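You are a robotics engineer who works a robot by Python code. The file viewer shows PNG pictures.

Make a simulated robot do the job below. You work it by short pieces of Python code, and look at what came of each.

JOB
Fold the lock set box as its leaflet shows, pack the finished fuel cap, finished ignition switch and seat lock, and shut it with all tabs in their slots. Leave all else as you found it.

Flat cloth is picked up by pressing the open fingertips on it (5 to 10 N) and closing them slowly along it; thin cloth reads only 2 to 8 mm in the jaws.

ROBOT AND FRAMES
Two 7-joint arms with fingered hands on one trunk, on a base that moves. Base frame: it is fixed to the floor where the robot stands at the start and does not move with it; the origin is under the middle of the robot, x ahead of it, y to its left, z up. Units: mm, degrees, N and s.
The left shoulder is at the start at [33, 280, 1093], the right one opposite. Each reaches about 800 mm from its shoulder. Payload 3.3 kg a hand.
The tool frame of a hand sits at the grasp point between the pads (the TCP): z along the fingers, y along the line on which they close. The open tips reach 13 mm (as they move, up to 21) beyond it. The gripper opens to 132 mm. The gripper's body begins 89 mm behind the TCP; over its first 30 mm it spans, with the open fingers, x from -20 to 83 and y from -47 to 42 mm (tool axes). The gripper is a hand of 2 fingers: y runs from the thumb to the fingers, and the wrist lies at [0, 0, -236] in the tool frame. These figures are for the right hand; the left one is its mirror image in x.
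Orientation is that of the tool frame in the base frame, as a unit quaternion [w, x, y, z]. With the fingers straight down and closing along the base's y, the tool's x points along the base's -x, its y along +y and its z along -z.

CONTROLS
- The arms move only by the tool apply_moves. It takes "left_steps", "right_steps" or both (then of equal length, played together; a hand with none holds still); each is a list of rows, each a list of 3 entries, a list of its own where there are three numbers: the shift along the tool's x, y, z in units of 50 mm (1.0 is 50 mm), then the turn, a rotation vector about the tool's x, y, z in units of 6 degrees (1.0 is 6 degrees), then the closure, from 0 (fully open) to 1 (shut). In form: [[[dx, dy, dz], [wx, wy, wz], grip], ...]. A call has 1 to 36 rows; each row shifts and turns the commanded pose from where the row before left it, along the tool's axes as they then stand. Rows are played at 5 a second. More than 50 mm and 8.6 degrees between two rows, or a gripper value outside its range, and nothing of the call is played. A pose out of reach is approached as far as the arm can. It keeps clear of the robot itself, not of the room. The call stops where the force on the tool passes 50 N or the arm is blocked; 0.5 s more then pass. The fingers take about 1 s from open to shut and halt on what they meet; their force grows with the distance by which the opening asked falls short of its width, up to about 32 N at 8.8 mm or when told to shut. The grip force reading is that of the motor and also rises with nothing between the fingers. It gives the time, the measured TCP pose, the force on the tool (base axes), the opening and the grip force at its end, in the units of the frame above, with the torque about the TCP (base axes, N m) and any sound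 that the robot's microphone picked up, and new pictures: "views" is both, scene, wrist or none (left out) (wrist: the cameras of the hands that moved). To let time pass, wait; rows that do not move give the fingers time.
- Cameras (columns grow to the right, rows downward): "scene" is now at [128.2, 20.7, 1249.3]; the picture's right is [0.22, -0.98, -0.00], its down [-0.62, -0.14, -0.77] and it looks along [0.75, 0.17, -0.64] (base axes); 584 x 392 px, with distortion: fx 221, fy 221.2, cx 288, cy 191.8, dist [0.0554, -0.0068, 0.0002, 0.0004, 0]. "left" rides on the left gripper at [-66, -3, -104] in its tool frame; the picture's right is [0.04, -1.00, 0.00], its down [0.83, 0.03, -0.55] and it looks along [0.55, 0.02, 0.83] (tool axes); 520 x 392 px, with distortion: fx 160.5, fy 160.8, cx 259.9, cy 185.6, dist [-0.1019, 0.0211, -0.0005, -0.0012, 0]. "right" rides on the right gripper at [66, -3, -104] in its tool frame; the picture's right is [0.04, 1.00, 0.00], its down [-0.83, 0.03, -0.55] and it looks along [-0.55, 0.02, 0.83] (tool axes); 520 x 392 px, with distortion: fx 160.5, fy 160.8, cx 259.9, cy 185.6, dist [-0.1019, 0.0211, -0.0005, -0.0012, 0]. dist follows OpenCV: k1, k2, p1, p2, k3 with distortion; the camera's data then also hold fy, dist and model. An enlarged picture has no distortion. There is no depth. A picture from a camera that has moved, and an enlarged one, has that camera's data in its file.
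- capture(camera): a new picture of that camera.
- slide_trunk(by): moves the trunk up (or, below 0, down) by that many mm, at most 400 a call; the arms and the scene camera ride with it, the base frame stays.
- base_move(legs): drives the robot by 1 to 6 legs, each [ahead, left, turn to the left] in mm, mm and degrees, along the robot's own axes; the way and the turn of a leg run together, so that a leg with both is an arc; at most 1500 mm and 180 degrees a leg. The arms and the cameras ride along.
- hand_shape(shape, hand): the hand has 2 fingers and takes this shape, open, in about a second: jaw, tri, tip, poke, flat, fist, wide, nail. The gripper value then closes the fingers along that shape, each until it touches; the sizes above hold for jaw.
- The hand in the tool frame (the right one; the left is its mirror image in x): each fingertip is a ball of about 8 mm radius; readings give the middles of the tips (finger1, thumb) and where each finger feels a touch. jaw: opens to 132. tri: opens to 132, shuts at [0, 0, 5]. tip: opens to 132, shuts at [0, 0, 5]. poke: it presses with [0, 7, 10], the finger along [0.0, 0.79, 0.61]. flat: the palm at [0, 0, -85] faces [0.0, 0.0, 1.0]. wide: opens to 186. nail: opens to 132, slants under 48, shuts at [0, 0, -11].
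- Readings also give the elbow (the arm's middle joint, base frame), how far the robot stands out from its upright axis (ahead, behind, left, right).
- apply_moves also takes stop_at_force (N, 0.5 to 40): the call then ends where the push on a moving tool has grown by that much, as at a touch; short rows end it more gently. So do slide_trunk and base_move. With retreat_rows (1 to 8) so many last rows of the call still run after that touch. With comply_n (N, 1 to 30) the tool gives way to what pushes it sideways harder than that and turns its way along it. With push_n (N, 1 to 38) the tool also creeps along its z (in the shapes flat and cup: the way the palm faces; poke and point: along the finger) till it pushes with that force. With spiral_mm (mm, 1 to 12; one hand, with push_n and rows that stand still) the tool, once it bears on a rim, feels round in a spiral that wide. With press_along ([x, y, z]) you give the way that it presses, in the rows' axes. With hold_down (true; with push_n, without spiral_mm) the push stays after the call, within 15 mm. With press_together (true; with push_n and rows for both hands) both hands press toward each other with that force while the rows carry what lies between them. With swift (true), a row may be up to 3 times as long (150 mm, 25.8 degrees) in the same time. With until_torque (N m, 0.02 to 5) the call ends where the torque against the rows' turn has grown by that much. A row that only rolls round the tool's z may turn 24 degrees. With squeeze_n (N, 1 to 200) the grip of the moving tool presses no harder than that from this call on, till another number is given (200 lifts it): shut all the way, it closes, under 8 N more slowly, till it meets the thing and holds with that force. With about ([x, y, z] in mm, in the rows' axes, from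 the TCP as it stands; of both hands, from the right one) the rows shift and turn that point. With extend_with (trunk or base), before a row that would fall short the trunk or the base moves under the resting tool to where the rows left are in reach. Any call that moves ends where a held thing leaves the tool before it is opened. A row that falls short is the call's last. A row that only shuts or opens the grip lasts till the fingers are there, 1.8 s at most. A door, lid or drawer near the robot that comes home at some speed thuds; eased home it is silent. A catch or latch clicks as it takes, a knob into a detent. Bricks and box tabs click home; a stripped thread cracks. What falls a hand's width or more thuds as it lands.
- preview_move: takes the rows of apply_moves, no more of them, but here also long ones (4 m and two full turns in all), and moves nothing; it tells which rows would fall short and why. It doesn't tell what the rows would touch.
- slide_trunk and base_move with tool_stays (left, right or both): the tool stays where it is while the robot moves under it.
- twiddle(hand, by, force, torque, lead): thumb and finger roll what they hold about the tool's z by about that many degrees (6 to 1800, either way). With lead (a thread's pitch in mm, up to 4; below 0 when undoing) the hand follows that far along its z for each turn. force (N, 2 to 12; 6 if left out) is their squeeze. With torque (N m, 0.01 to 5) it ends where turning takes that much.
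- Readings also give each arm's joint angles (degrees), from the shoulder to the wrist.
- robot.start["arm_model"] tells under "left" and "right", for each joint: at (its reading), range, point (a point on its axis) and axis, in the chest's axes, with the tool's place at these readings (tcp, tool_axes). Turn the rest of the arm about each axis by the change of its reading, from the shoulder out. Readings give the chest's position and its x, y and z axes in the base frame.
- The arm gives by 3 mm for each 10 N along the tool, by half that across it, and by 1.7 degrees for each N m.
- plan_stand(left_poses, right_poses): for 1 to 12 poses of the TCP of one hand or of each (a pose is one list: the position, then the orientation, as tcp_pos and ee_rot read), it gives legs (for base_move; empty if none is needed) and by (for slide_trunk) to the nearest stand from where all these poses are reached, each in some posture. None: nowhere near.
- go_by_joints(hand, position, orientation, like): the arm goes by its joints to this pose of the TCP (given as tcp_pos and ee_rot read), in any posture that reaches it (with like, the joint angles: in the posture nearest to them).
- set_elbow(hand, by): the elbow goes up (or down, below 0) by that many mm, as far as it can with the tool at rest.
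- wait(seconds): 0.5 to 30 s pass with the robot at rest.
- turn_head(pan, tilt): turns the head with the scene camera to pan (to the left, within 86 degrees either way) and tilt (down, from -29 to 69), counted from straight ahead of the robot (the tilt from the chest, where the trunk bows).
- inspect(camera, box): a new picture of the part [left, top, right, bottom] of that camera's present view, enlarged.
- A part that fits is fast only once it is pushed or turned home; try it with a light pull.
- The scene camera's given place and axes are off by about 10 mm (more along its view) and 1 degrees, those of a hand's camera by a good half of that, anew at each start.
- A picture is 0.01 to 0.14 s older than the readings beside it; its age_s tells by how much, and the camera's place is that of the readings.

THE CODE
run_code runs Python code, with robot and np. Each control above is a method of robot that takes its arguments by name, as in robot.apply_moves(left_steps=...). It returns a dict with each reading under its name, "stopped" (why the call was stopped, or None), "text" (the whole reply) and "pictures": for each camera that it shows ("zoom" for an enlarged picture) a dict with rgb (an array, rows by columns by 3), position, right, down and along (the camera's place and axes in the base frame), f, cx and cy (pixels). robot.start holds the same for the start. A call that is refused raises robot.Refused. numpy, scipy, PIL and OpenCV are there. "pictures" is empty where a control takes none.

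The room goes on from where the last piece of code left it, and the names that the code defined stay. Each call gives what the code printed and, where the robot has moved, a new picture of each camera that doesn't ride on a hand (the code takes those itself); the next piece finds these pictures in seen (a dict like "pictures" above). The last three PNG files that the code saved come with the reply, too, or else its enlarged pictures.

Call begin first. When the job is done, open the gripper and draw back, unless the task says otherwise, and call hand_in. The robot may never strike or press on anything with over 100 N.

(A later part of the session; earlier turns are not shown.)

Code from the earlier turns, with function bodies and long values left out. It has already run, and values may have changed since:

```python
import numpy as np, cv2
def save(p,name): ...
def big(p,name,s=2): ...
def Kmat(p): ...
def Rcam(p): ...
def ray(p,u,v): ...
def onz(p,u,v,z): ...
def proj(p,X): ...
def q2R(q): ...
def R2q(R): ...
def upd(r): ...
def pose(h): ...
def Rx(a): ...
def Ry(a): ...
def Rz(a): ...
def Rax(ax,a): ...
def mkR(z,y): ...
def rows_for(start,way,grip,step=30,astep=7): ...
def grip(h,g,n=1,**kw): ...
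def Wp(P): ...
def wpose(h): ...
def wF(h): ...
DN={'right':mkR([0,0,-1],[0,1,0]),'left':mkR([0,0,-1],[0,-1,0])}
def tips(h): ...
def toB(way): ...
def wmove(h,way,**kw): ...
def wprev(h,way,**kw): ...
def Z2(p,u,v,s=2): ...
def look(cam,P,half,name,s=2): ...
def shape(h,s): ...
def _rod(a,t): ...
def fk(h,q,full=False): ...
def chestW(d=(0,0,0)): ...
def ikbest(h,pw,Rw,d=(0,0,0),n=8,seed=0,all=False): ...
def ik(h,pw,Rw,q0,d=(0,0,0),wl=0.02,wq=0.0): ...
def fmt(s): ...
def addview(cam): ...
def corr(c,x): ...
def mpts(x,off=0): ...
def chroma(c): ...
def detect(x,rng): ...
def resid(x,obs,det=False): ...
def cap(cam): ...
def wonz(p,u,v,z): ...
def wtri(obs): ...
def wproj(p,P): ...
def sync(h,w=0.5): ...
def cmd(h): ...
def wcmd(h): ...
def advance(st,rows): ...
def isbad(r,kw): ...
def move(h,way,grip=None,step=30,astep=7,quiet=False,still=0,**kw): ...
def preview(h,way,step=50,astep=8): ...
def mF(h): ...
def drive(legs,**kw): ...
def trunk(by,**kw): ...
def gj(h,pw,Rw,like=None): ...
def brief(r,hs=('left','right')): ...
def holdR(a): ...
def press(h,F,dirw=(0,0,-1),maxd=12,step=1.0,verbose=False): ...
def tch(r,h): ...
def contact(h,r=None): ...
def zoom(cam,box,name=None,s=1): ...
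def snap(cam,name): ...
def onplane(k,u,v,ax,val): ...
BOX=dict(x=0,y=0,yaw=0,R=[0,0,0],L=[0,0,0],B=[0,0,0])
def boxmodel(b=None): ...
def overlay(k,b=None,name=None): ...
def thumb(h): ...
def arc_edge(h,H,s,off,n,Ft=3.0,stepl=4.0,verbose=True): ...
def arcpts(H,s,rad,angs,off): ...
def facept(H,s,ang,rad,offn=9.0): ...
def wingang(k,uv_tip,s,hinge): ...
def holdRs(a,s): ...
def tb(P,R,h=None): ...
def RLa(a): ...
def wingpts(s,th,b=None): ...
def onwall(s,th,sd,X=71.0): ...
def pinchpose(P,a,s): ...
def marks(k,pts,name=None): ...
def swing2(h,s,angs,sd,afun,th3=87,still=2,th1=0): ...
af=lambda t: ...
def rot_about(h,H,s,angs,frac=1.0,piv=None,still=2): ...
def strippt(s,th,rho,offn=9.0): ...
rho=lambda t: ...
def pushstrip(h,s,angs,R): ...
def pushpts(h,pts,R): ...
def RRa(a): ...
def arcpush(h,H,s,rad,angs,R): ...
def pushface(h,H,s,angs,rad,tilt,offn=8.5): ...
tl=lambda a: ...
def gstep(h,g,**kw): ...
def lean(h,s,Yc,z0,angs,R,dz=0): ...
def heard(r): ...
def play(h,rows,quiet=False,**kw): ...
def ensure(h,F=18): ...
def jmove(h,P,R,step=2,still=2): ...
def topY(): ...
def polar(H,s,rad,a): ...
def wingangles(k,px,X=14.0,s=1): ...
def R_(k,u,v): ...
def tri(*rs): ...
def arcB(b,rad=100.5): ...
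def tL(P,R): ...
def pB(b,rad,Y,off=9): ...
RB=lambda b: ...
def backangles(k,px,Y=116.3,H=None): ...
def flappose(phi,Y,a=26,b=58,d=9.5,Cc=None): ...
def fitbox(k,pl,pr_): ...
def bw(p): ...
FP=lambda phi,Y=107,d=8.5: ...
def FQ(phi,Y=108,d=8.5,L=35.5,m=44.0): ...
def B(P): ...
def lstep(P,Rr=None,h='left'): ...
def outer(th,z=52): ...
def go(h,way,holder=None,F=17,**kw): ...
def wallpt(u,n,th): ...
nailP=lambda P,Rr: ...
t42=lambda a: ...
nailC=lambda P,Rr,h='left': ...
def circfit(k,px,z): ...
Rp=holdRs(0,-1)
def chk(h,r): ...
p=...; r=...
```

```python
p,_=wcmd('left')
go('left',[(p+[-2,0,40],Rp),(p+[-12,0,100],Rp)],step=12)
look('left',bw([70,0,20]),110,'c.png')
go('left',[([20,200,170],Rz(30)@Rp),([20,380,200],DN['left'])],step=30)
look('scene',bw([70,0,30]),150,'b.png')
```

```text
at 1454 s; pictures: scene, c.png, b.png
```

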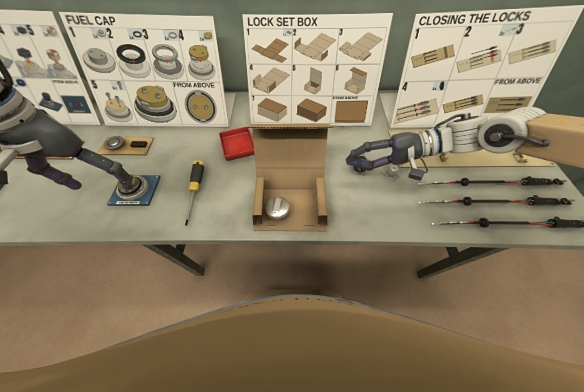

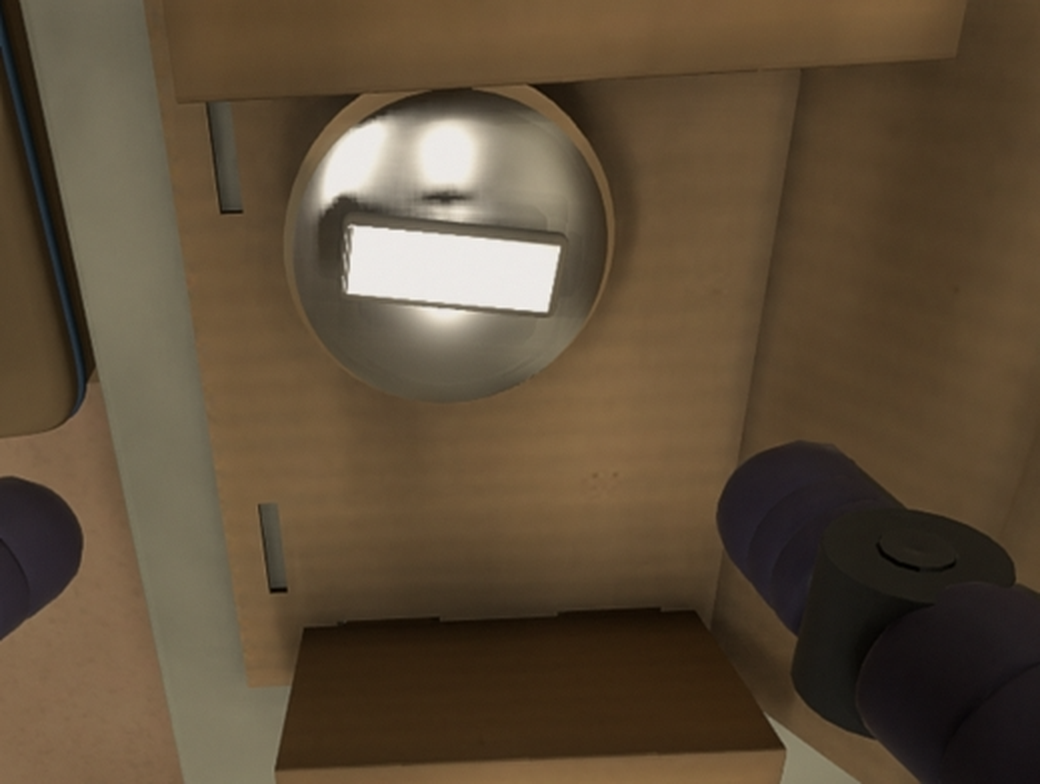

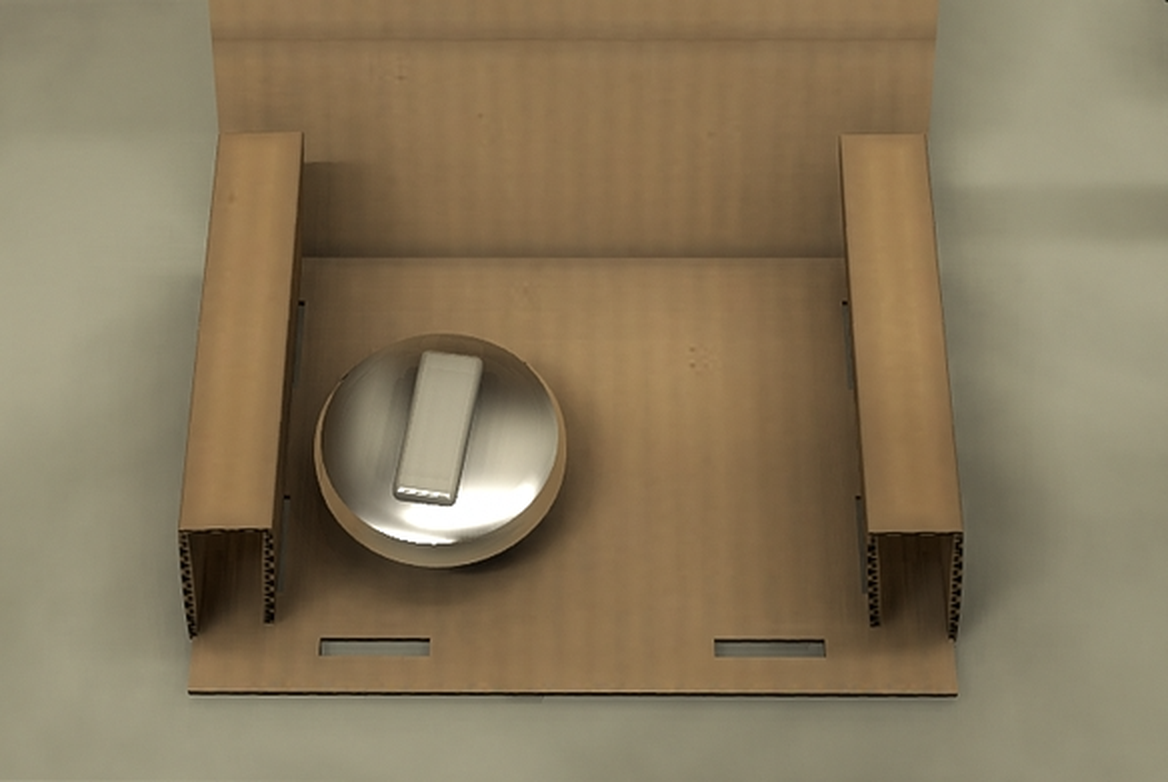

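```python
fitbox('b',(188,691),(957,693))
c=circfit('b',[(314,450),(440,568),(566,450),(350,535),(530,535),(335,385),(548,385)],21); print(c, Rz(-BOX['yaw'])@(np.r_[c[0],0]-[BOX['x'],BOX['y'],0]))
Rps=holdRs(0,1); Rsw=Rz(-100)@Rps
print(wcmd('right')[0])
wprev('right',[([150,-190,150],RRa(35)),([200,-185,130],Rsw),([224,-185,27],Rsw),([224,-185,130],Rsw),([120,-170,130],Rz(-50)@Rps),(bw([75,-36,130]),Rps),(bw([85,-36,30]),Rps)])
```

```text
{'x': 6.8, 'y': 26.1, 'yaw': 0.18, 'R': [96, 84, 96], 'L': [96, 84, 96], 'B': [64, 1, 91]} width 192.33792965853456
(array([65.7, 60.1]), np.float64(33.2), 0.57) [59.  33.8  0. ]
[ 153.2 -126.6  112. ]
every row is in reach
right fingertips at the last pose, as now bent (base frame): [[679.0, 66.0, 826.0], [688.0, 67.0, 828.0]]
at 1454 s; pictures: scene
```

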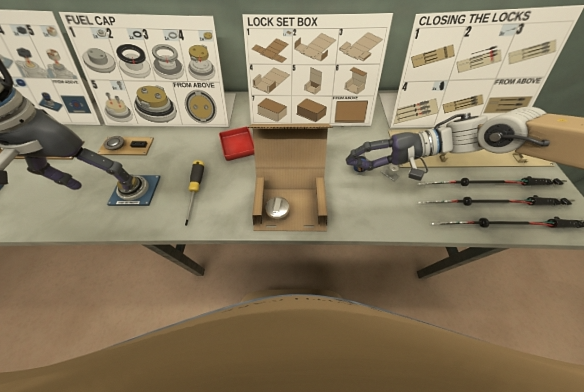

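```python
go('right',[([150,-190,150],RRa(35)),([215,-187,125],Rsw,0.42)],step=25)
look('right',[228,-186,20],60,'a.png')
go('right',[([260,-195,95],Rsw,0.42)],step=25)
look('right',[228,-186,20],60,'b.png')
look('scene',[228,-200,20],80,'c.png')
```

```text
R t 1459.7 W [ 249.3 -192.5  102.3] z [0.0, 0.0, -1.0] y [0.17, 0.98, 0.0] F [ 0.5 -0.3 -0.1] w 76.2 gf 0.0 J [97, -4, -145, 30, -60, 49, 57] tips [ 256.6 -147.8   97.7] [ 241.7 -239.5   97.1]
   > right hand out of reach, approached as far as the arm can: row 3 (row 3: joint 3 at its end (1 is at the shoulder); short by 13.0 mm and 0.0 degrees)
at 1460 s; pictures: scene, a.png, b.png, c.png
```

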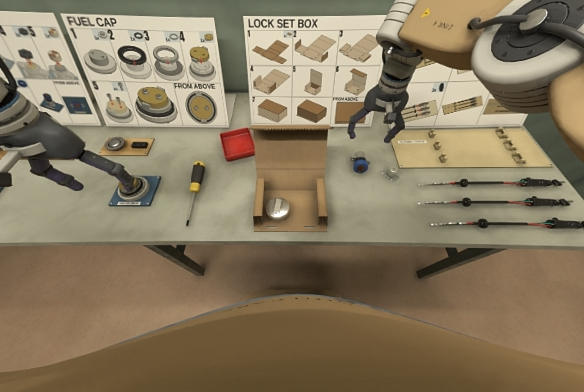

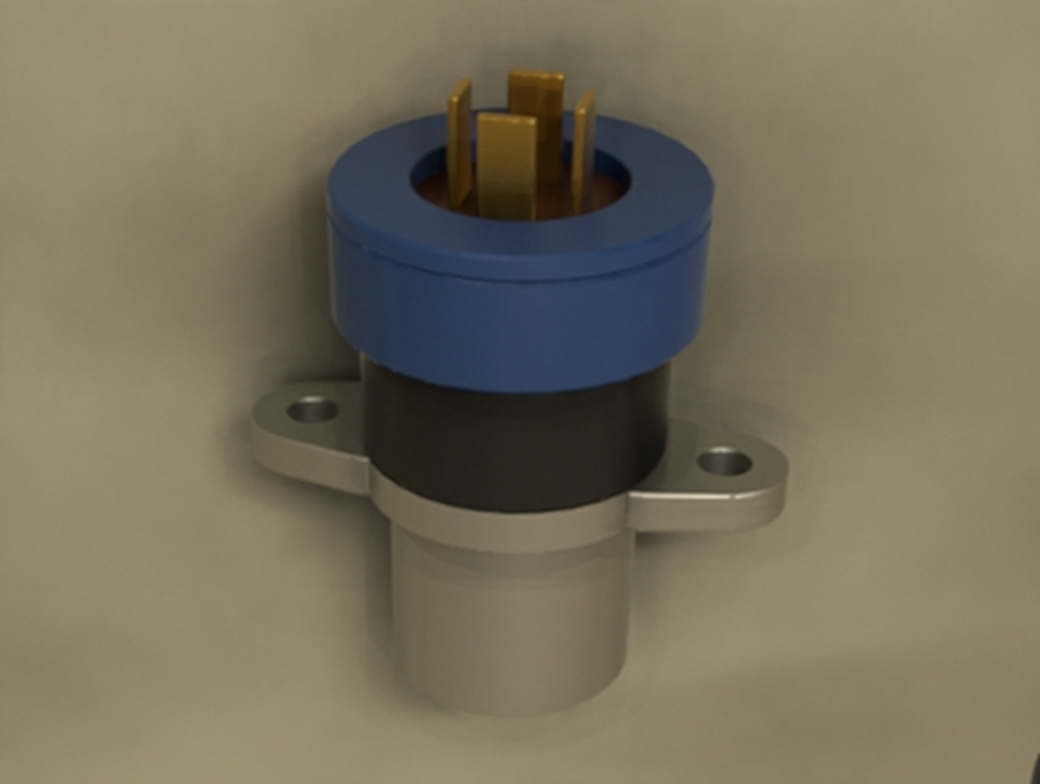

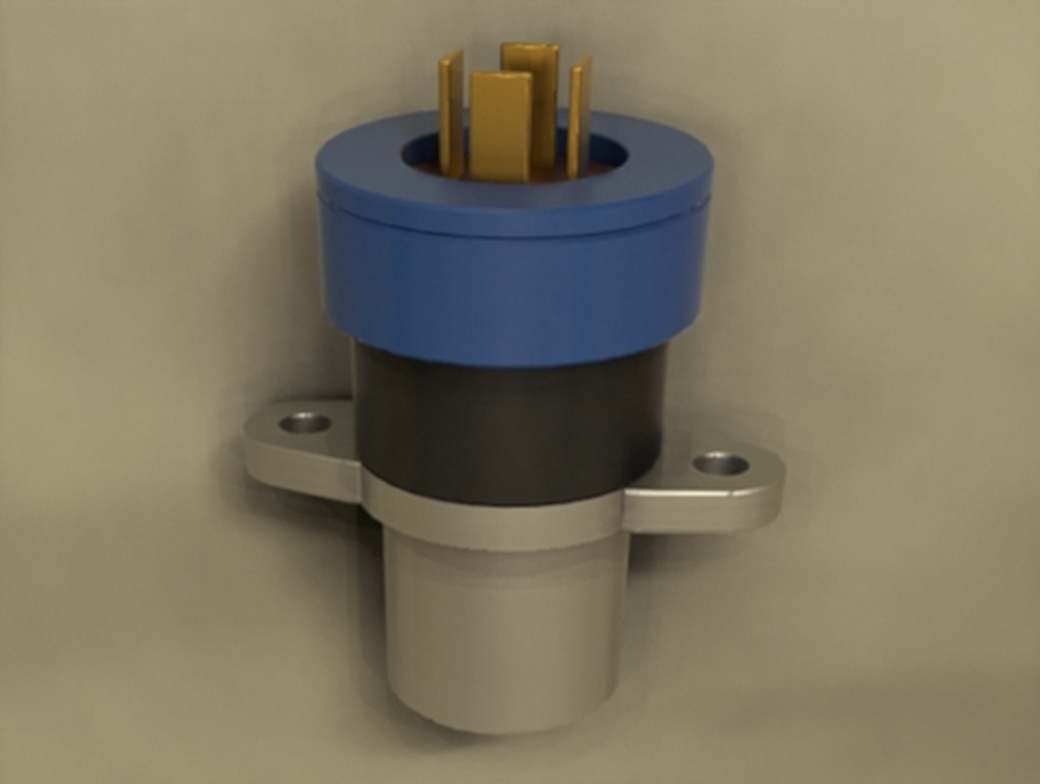

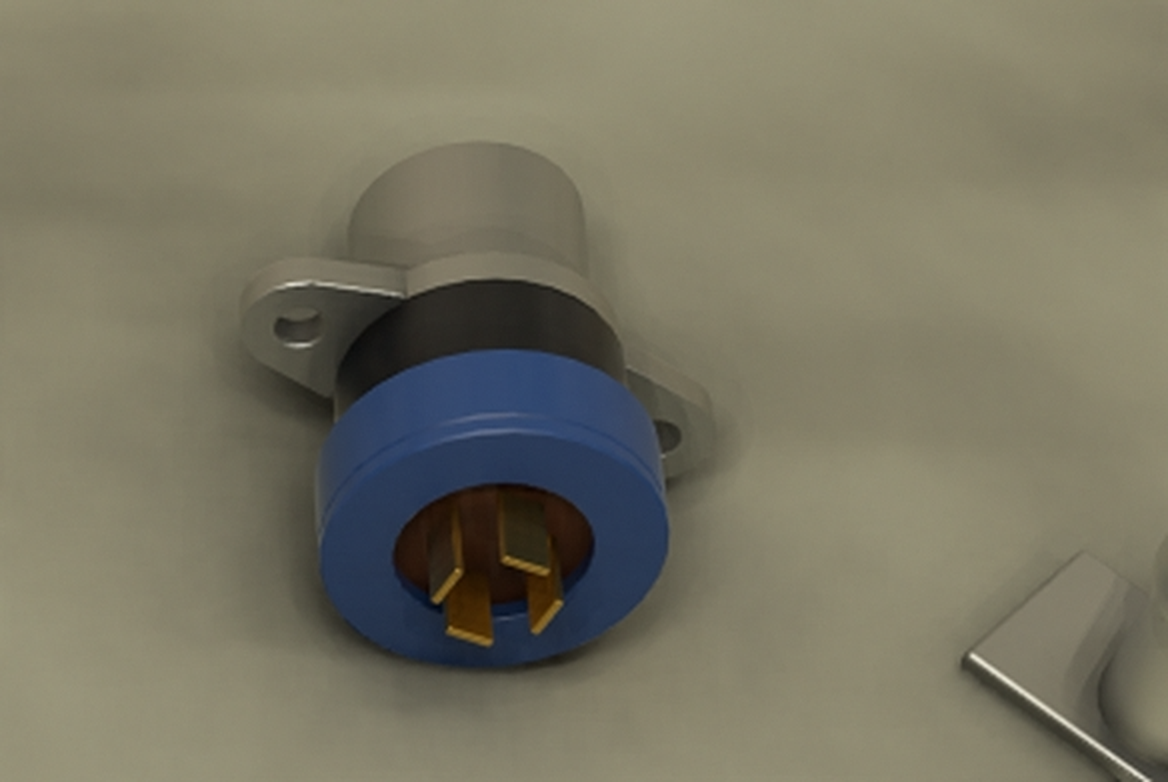

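```python
print('ring face',onplane('b',515,160,2,22.5),onplane('a',521,183,2,22.5))
print('holes',tri(R_('b',304,423),R_('c',662,437)),tri(R_('b',720,463),R_('c',297,326)))
print('holes',tri(R_('b',304,423),R_('a',312,410)),tri(R_('b',720,463),R_('a',724,462)))
for k,pts in (('b',[(304,423,15),(720,463,25),(322,300,21),(701,305,21),(387,680,17),(620,680,17),(244,440,13),(786,475,27)]),):
    for u,v,z in pts: print((u,v),np.round(onplane(k,u,v,2,z),1))
print('pin tips',onplane('b',501,72,2,30),onplane('b',530,44,2,16))
```

```text
ring face [ 202.5 -183.2   22.5] [ 203.  -182.9   22.5]
holes (array([ 228.2, -211.8,   11.1]), [0.6, 0.6]) (array([ 236.6, -163.4,   23. ]), [0.1, 0.1])
holes (array([ 227.3, -210.5,   16.2]), [0.3, 0.3]) (array([ 235.4, -163.7,   27.4]), [0.2, 0.2])
(304, 423) [ 227.5 -210.9   15. ]
(720, 463) [ 236.  -163.6   25. ]
(322, 300) [ 213.4 -205.8   21. ]
(701, 305) [ 219.7 -164.4   21. ]
(387, 680) [ 260. -206.   17.]
(620, 680) [ 264.2 -176.4   17. ]
(244, 440) [ 229.  -218.6   13. ]
(786, 475) [ 237.8 -156.5   27. ]
pin tips [ 193.7 -184.    30. ] [ 192.7 -180.3   16. ]
at 1460 s; pictures: none, as the robot has not moved
```

```python
Rps=holdRs(8,1); Rsw=Rz(-99)@Rps
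PS=np.array([221.3,-185.8,20.0])-Rsw@np.array([0,0,5.0]); print(PS)
wprev('right',[(PS+[0,0,60],Rsw),(PS,Rsw),(PS+[0,0,100],Rsw),([120,-170,130],Rz(-50)@Rps),(bw([75,-36,130]),Rps),(bw([85,-36,30]),Rps)])
go('right',[(PS+[0,0,55],Rsw,0.42),(PS+[0,0,25],Rsw,0.42)],step=15)
print(wpose('right')[0],wcmd('right')[0],tips('right'))
look('right',[224,-186,20],75,'a.png')
```

```text
[ 220.6 -185.7   25. ]
every row is in reach
right fingertips at the last pose, as now bent (base frame): [[636.0, 64.0, 825.0], [729.0, 70.0, 826.0]]
[ 220.8 -185.9   50.5] [ 220.6 -185.7   50. ] [array([ 227.9, -141.2,   45.7]), array([ 214.8, -233.2,   45.6])]
at 1463 s; pictures: scene, a.png
```

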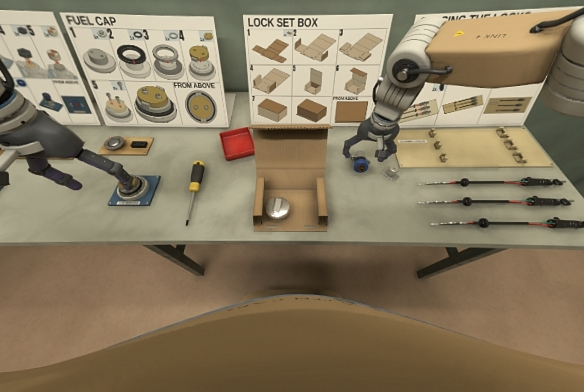

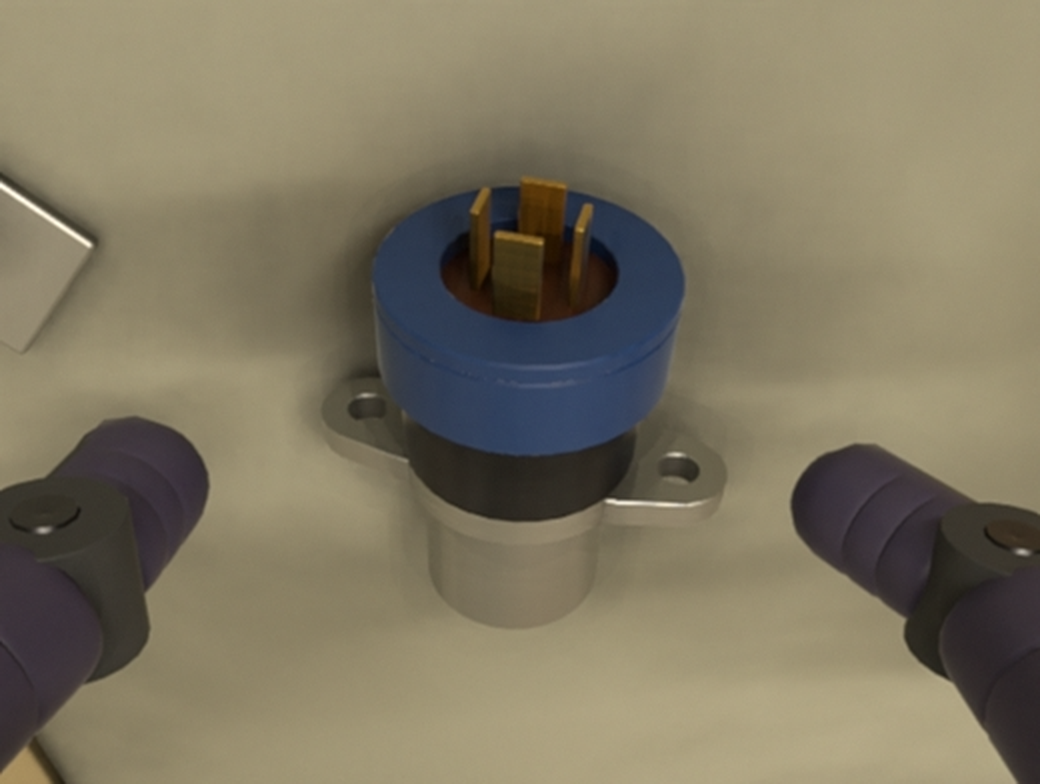

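```python
go('right',[(PS+[0,0,12],Rsw,0.47),(PS,Rsw,0.47)],step=6)
print(wpose('right')[0],tips('right'),mF('right'))
look('right',[224,-186,20],75,'a.png')
gstep('right',0.56,squeeze_n=20)
gstep('right',0.64)
look('right',[224,-186,20],75,'b.png')
look('scene',[224,-186,30],75,'c.png')
```

```text
[ 221.2 -184.4   26.3] [array([ 227.9, -142.7,   21.4]), array([ 215.4, -227.5,   22.1])] [-0.1 -0.3 -0.2]
0.56 w 56.6 gf 0.1 [ 227.6 -149.2   21.3] [ 216.3 -221.    21.2] F [-0.1  0.   0.2] hold [ 0.1  0.2 -0.2] 
0.64 w 46.6 gf 0.0 [ 226.  -153.6   21.7] [ 217.4 -215.6   20.2] F [-0.1  0.   0.1] hold [-0.1  0.2  0.1]
at 1467 s; pictures: scene, a.png, b.png, c.png
```

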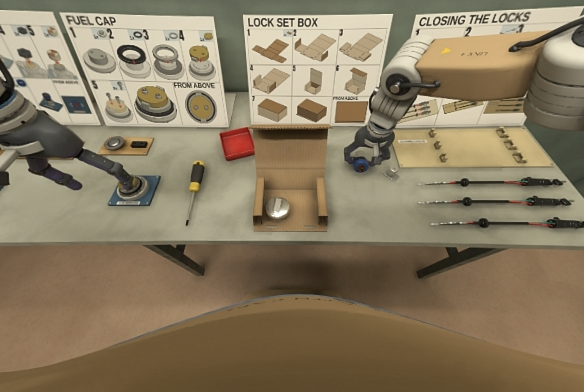

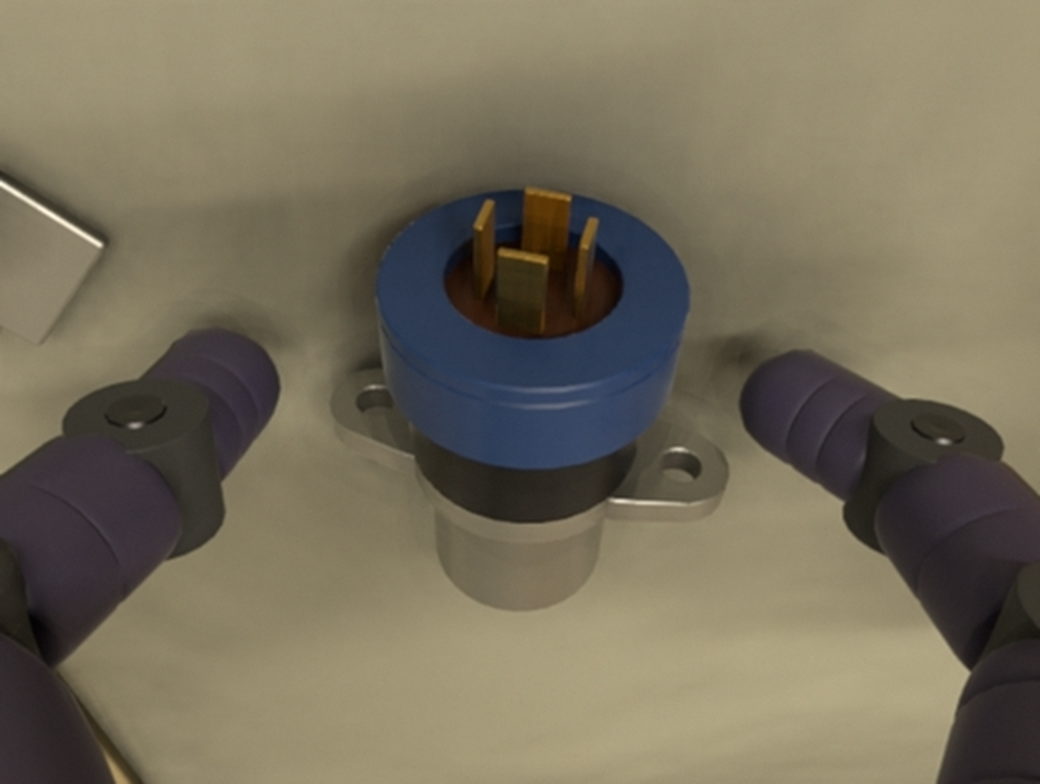

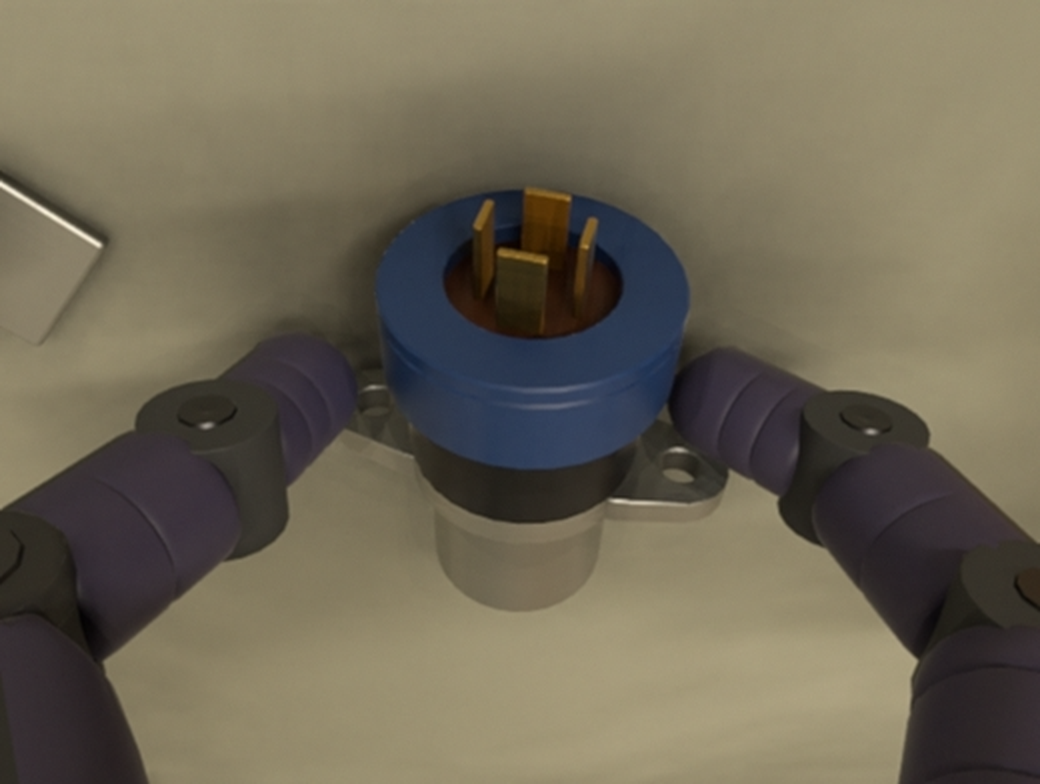

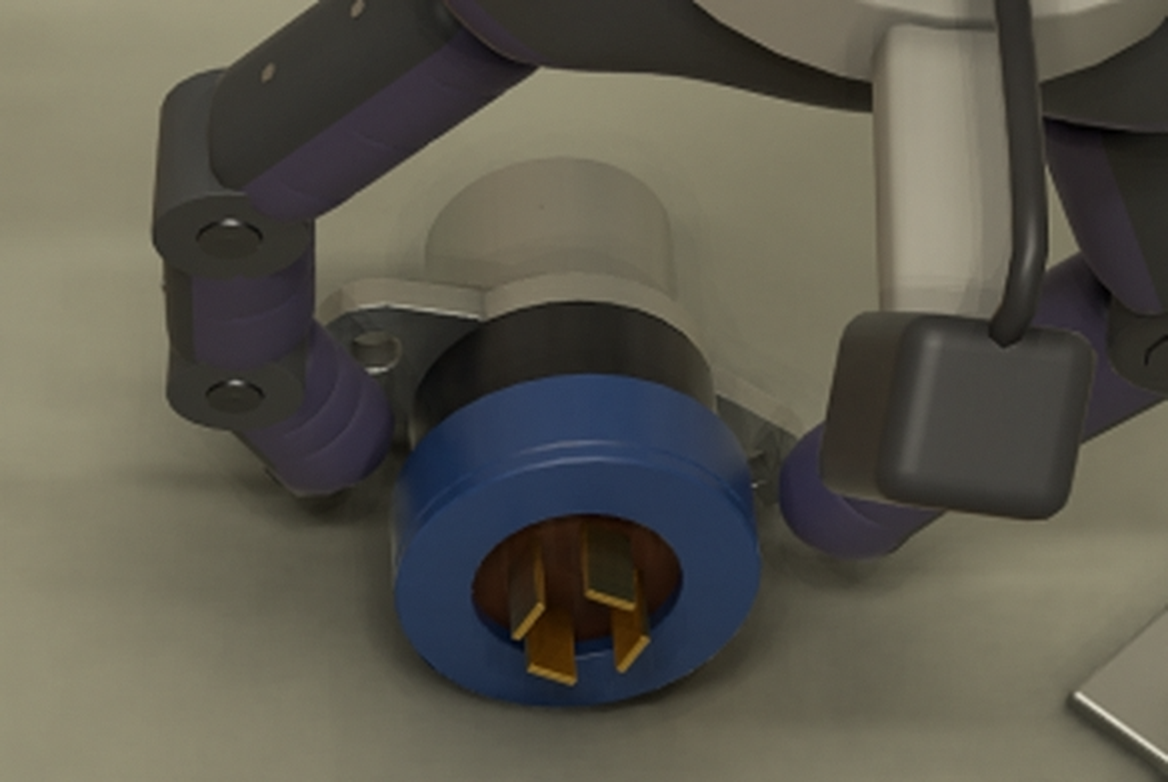

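```python
PS2=PS+[0.8,1.3,-2.0]
go('right',[(PS2,Rsw)],step=3)
gstep('right',0.70); gstep('right',1.0)
look('right',[224,-186,20],75,'a.png')
r=wmove('right',[(PS2+[0,0,15],Rsw)],step=4,still=4,quiet=True); chk('right',r)
look('right',[224,-186,35],75,'b.png')
look('scene',[224,-186,40],75,'c.png')
```

```text
0.7 w 38.3 gf 0.0 [ 225.9 -155.9   17.4] [ 217.4 -212.    18.3] F [ 0.1  0.2 -0.2] hold [ 0.2 -0.2 -0.1] 
1.0 w 29.4 gf 20.2 [ 225.9 -161.1   16.9] [ 219.2 -205.    18.5] F [ 0.2 -0.1  0.2] hold [-0.   0.2 -0. ] right_touch: [[0.4, 18.4, 5.6], [0.3, -16.3, 4.1]]
[ 221.  -184.9   38.2] w 29.4 F [ 0.2  0.1 -2. ] right_touch: [[0.1, 18.0, 5.0], [-0.3, -15.7, 4.5]] []
at 1472 s; pictures: scene, a.png, b.png, c.png
```

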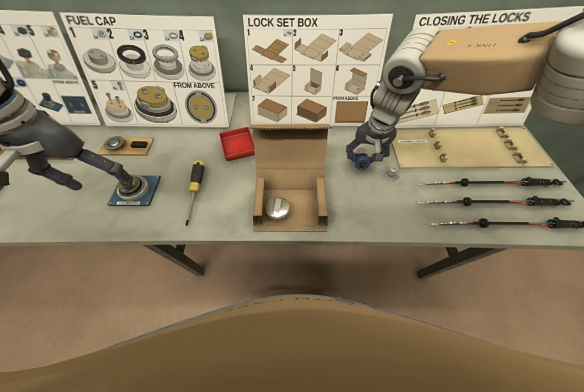

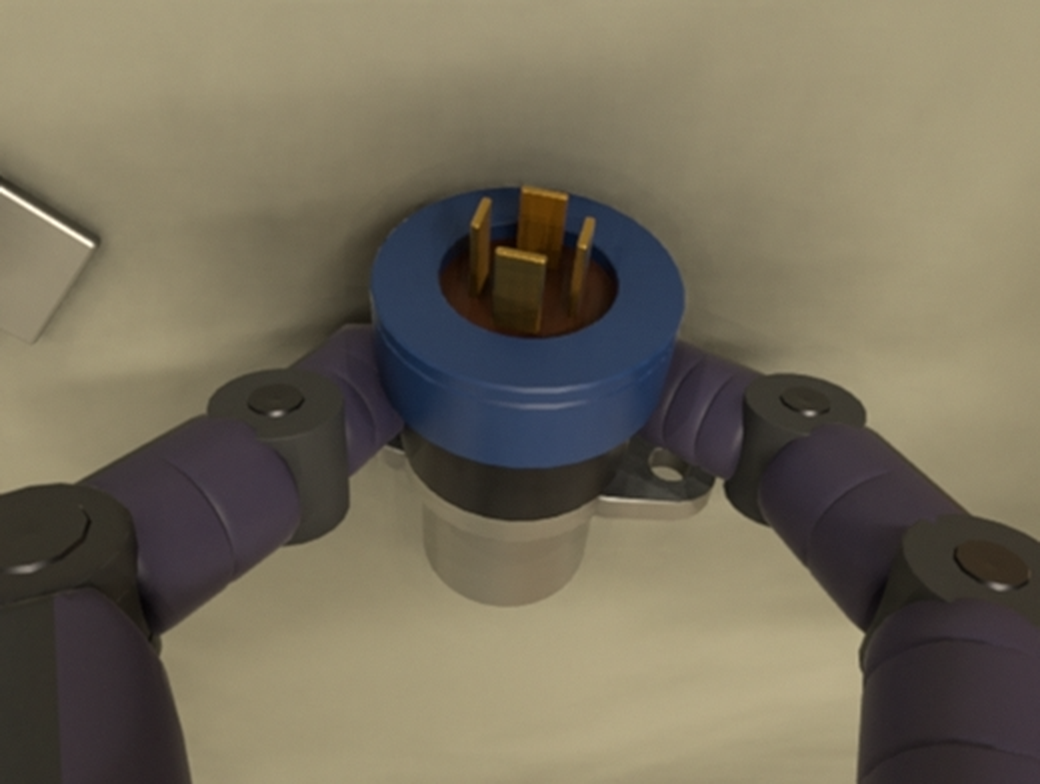

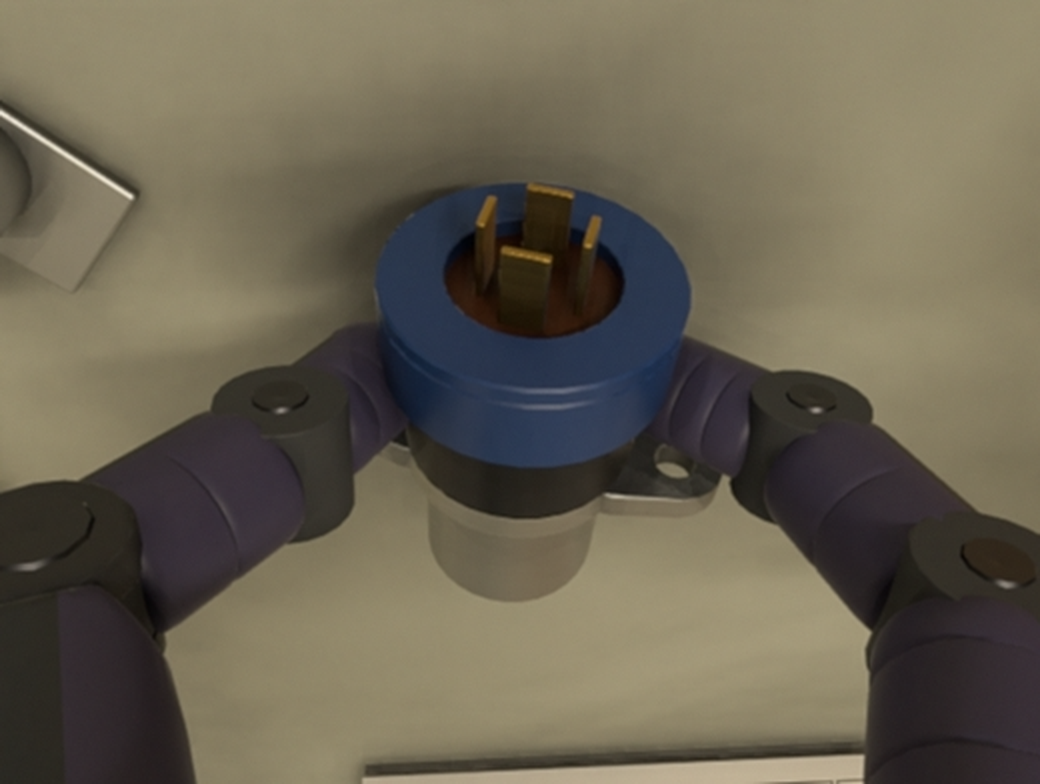

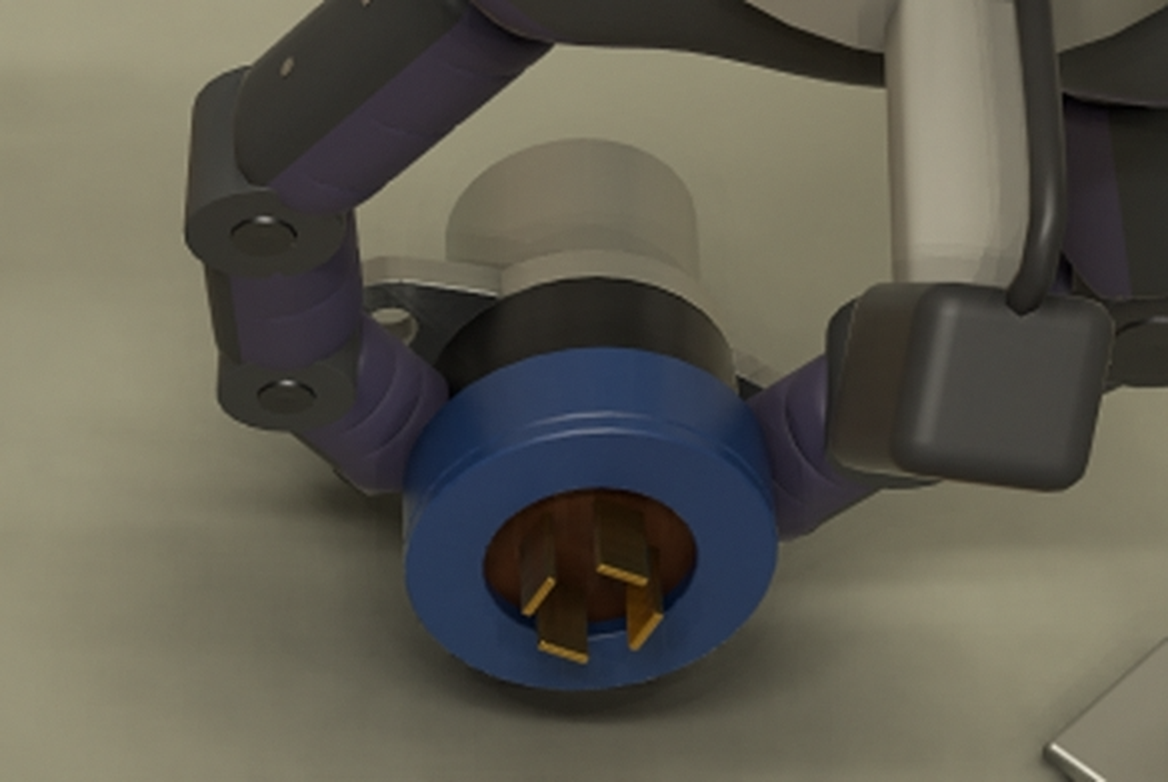

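```python
Rpl=Rz(-6)@Rps
PT=bw([92,-36,0])
way=[(PS2+[-5,0,85],Rsw),([140,-175,125],Rz(-70)@Rps),([85,-110,125],Rz(-30)@Rps),([PT[0]-22,PT[1],120],Rpl)]
wprev('right',way+[([PT[0],PT[1],70],Rpl),([PT[0],PT[1],26],Rpl)])
r=wmove('right',way,step=12,astep=3.5,still=2,quiet=True); chk('right',r)
look('right',wpose('right')[0],120,'a.png')
look('scene',bw([70,0,60]),170,'b.png')
```

```text
every row is in reach
right fingertips at the last pose, as now bent (base frame): [[665.0, 69.0, 821.0], [710.0, 67.0, 822.0]]
[ 77.3  -9.4 120.9] w 29.3 F [ 0.3 -0.1 -2. ] right_touch: [[0.6, 18.1, 5.2], [-0.4, -17.2, 3.9]] []
at 1481 s; pictures: scene, a.png, b.png
```

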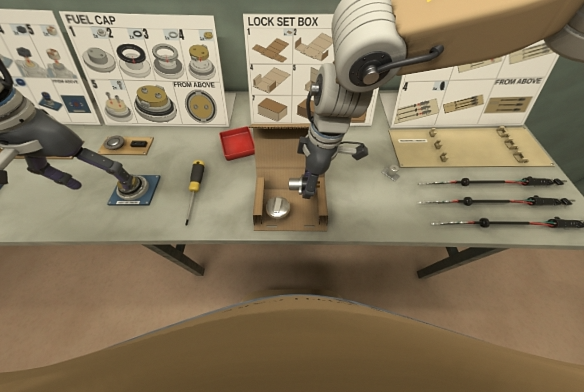

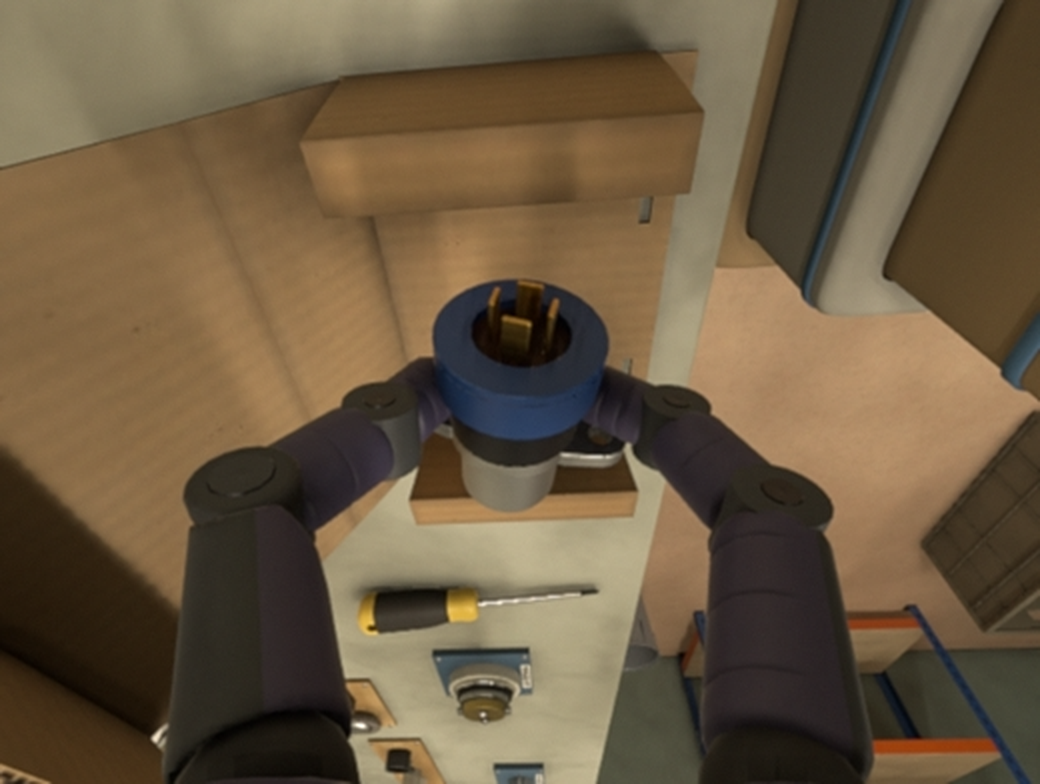

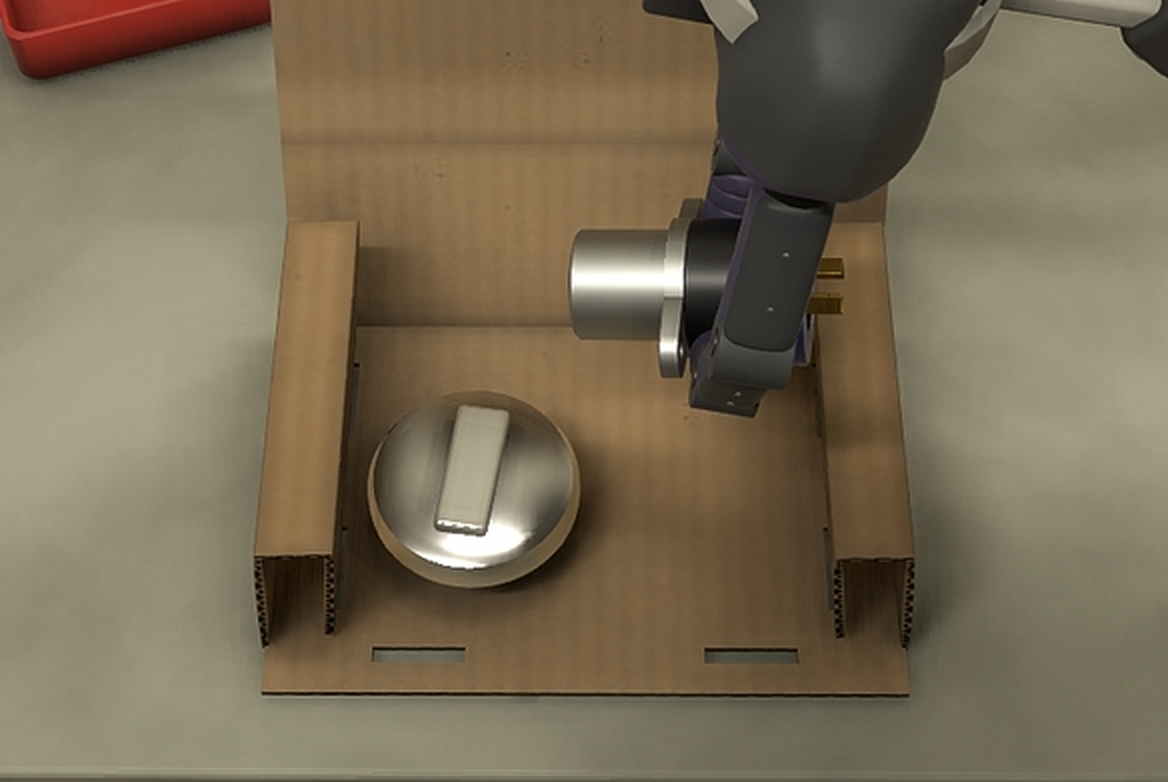

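```python
print('wall',[np.round(onplane('a',u,v,2,65.7),1) for u,v in [(326,216),(690,193),(412,503),(636,492)]])
print('wall scene',[np.round(onplane('b',u,v,2,65.7),1) for u,v in [(836,558),(333,554),(358,222)]])
print('pin top',onplane('a',516,319,2,126),'pin low',onplane('a',530,283,2,112))
print('pin scene',onplane('b',843,268,2,126),onplane('b',843,305,2,118))
print('nose scene',onplane('b',577,232,2,121),onplane('b',577,337,2,108),onplane('b',570,285,2,128))
print(tips('right'))
```

```text
wall [array([133.2, -39. ,  65.7]), array([ 22.7, -38.6,  65.7]), array([133.2, 102.4,  65.7]), array([ 23.1, 100.7,  65.7])]
wall scene [array([ 21.2, -42.6,  65.7]), array([21.6, 94.9, 65.7]), array([133.1,  95.5,  65.7])]
pin top [ 75.9 -35.2 126. ] pin low [ 72.2 -36.3 112. ]
pin scene [ 75.8 -41.3 126. ] [ 69.5 -41.8 118. ]
nose scene [ 90.6  28.3 121. ] [ 65.5  28.2 108. ] [ 68.8  30.  128. ]
[array([ 54.4,  -5.9, 115.1]), array([ 98.5, -10.5, 116.9])]
at 1481 s; pictures: none, as the robot has not moved
```

```python
r=wmove('right',[([PT[0]-22,PT[1]+3,100],Rpl),([PT[0]-1,PT[1]+3,80],Rpl),([PT[0]-1,PT[1]+3,56],Rpl)],step=6,still=2,quiet=True); chk('right',r)
assert not r['stopped']
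r=wmove('right',[([PT[0]-1,PT[1]+0.5,48],Rpl),([PT[0]-1,PT[1]+0.5,36],Rpl)],step=4,still=2,quiet=True); chk('right',r)
look('right',wpose('right')[0],120,'a.png')
look('scene',bw([70,0,30]),130,'b.png')
```

```text
[98.3 -6.4 56.3] w 29.3 F [-0.4  0.1 -2. ] right_touch: [[-0.1, 18.3, 4.7], [-0.3, -16.8, 4.0]] [] 
[97.7 -8.6 36.6] w 29.3 F [-0.1  0.1 -2.2] right_touch: [[-0.1, 18.3, 5.2], [1.0, -16.6, 3.9]] []
at 1486 s; pictures: scene, a.png, b.png
```

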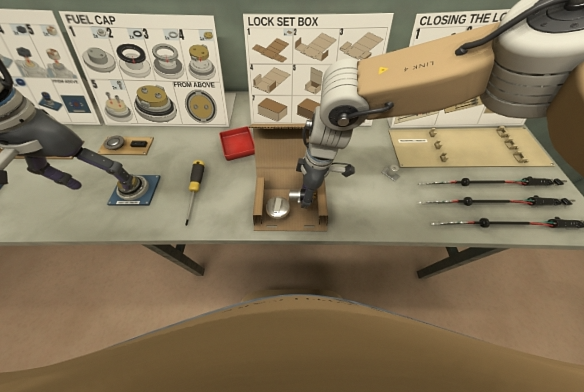

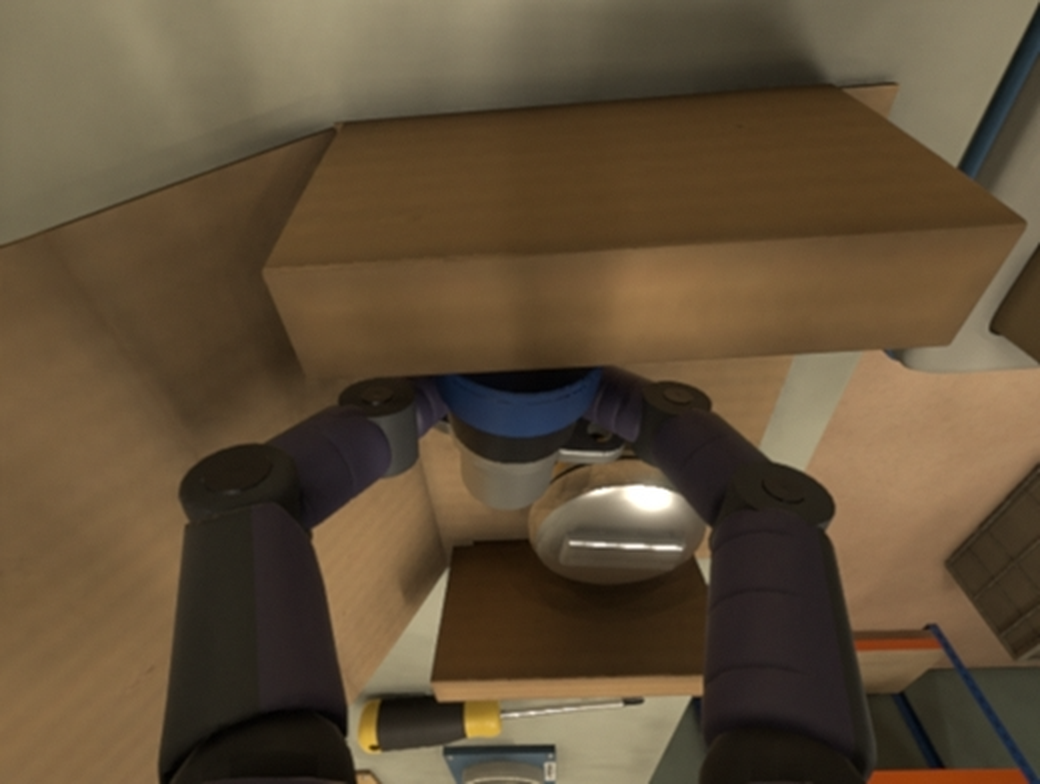

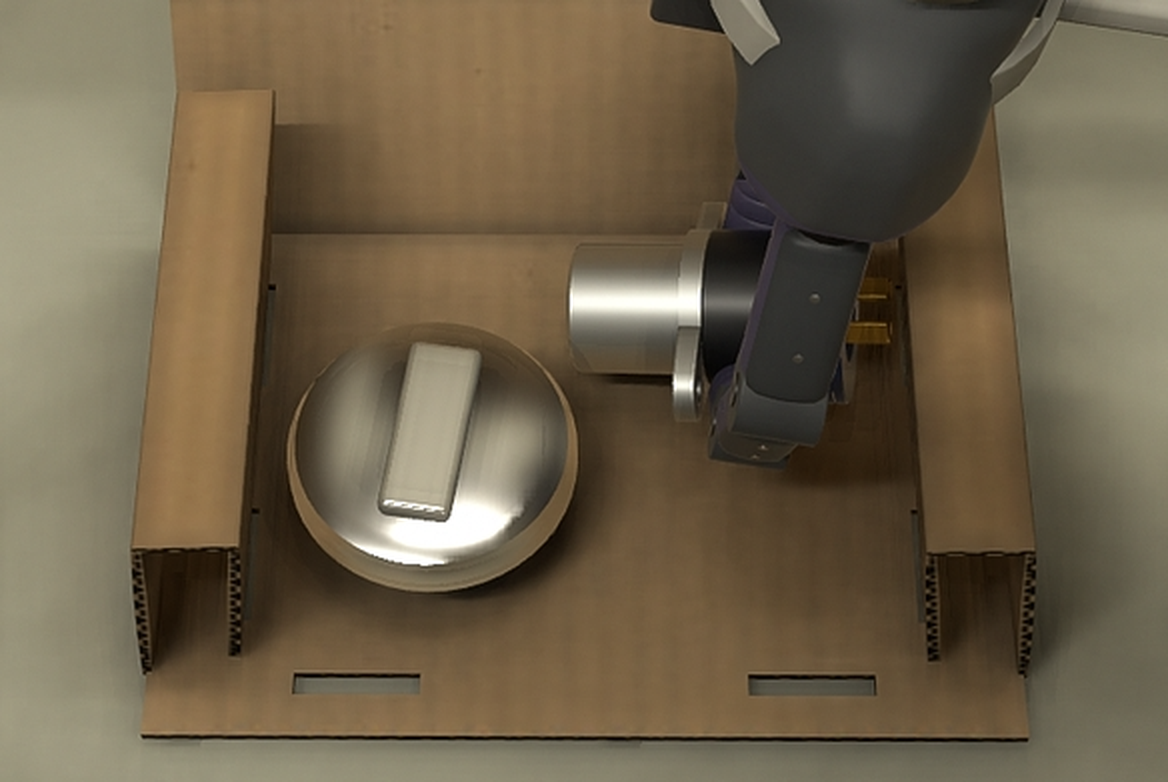

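```python
p,_=wcmd('right')
for z in (31,29,28,27,26,25,24):
    r=wmove('right',[([p[0],p[1],z],Rpl)],step=2,still=3,quiet=True); chk('right',r)
    if mF('right')[2]>0.5 or r['stopped']: break
gstep('right',0.76); gstep('right',0.70)
look('scene',bw([70,0,30]),130,'b.png')
look('right',wpose('right')[0],120,'a.png')
```

```text
[97.9 -9.3 31.9] w 29.3 F [-0.3 -0.2 -1.8] right_touch: [[0.3, 17.5, 5.2], [0.1, -17.1, 4.6]] [] 
[98.2 -9.4 30. ] w 29.3 F [-0.2  0.2 -2.2] right_touch: [[0.2, 18.1, 5.3], [0.2, -17.3, 4.2]] [] 
[98.6 -8.2 28.5] w 29.3 F [ 0.1 -0.1 -2.3] right_touch: [[0.0, 18.0, 5.0], [0.0, -17.0, 4.2]] [] 
[98.3 -9.3 26.3] w 29.3 F [-0.   0.  -2.1] right_touch: [[-0.2, 18.6, 4.8], [-0.1, -17.4, 3.9]] [] 
[98.  -9.9 25.4] w 29.3 F [ 0.5 -0.2 -1.9] right_touch: [[-0.1, 17.7, 4.6], [-0.5, -17.1, 4.0]] [] 
[97.6 -9.8 24.9] w 29.3 F [ 0.4 -0.4  0. ] right_touch: [[0.4, 17.8, 5.3], [-0.5, -17.0, 3.9]] [] 
[99.  -8.8 25.9] w 29.4 F [-0.  -0.7  2.9] right_touch: [[-0.2, 17.9, 5.6], [1.0, -17.7, 4.5]] [] 
0.76 w 32.3 gf 0.1 [74.4 -6.  20.6] [122.3 -10.8  21. ] F [-0.4 -0.1  0.4] hold [ 0.3 -0.2 -0. ] right_touch: [[-0.7, 17.9, 5.2], [0.0, -17.2, 5.4]]
0.7 w 38.9 gf 0.0 [71.5 -5.1 20.7] [126.8 -11.2  21.2] F [0.1 0.2 0.1] hold [ 0.3 -0.1 -0. ]
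at 1495 s; pictures: scene, b.png, a.png
```

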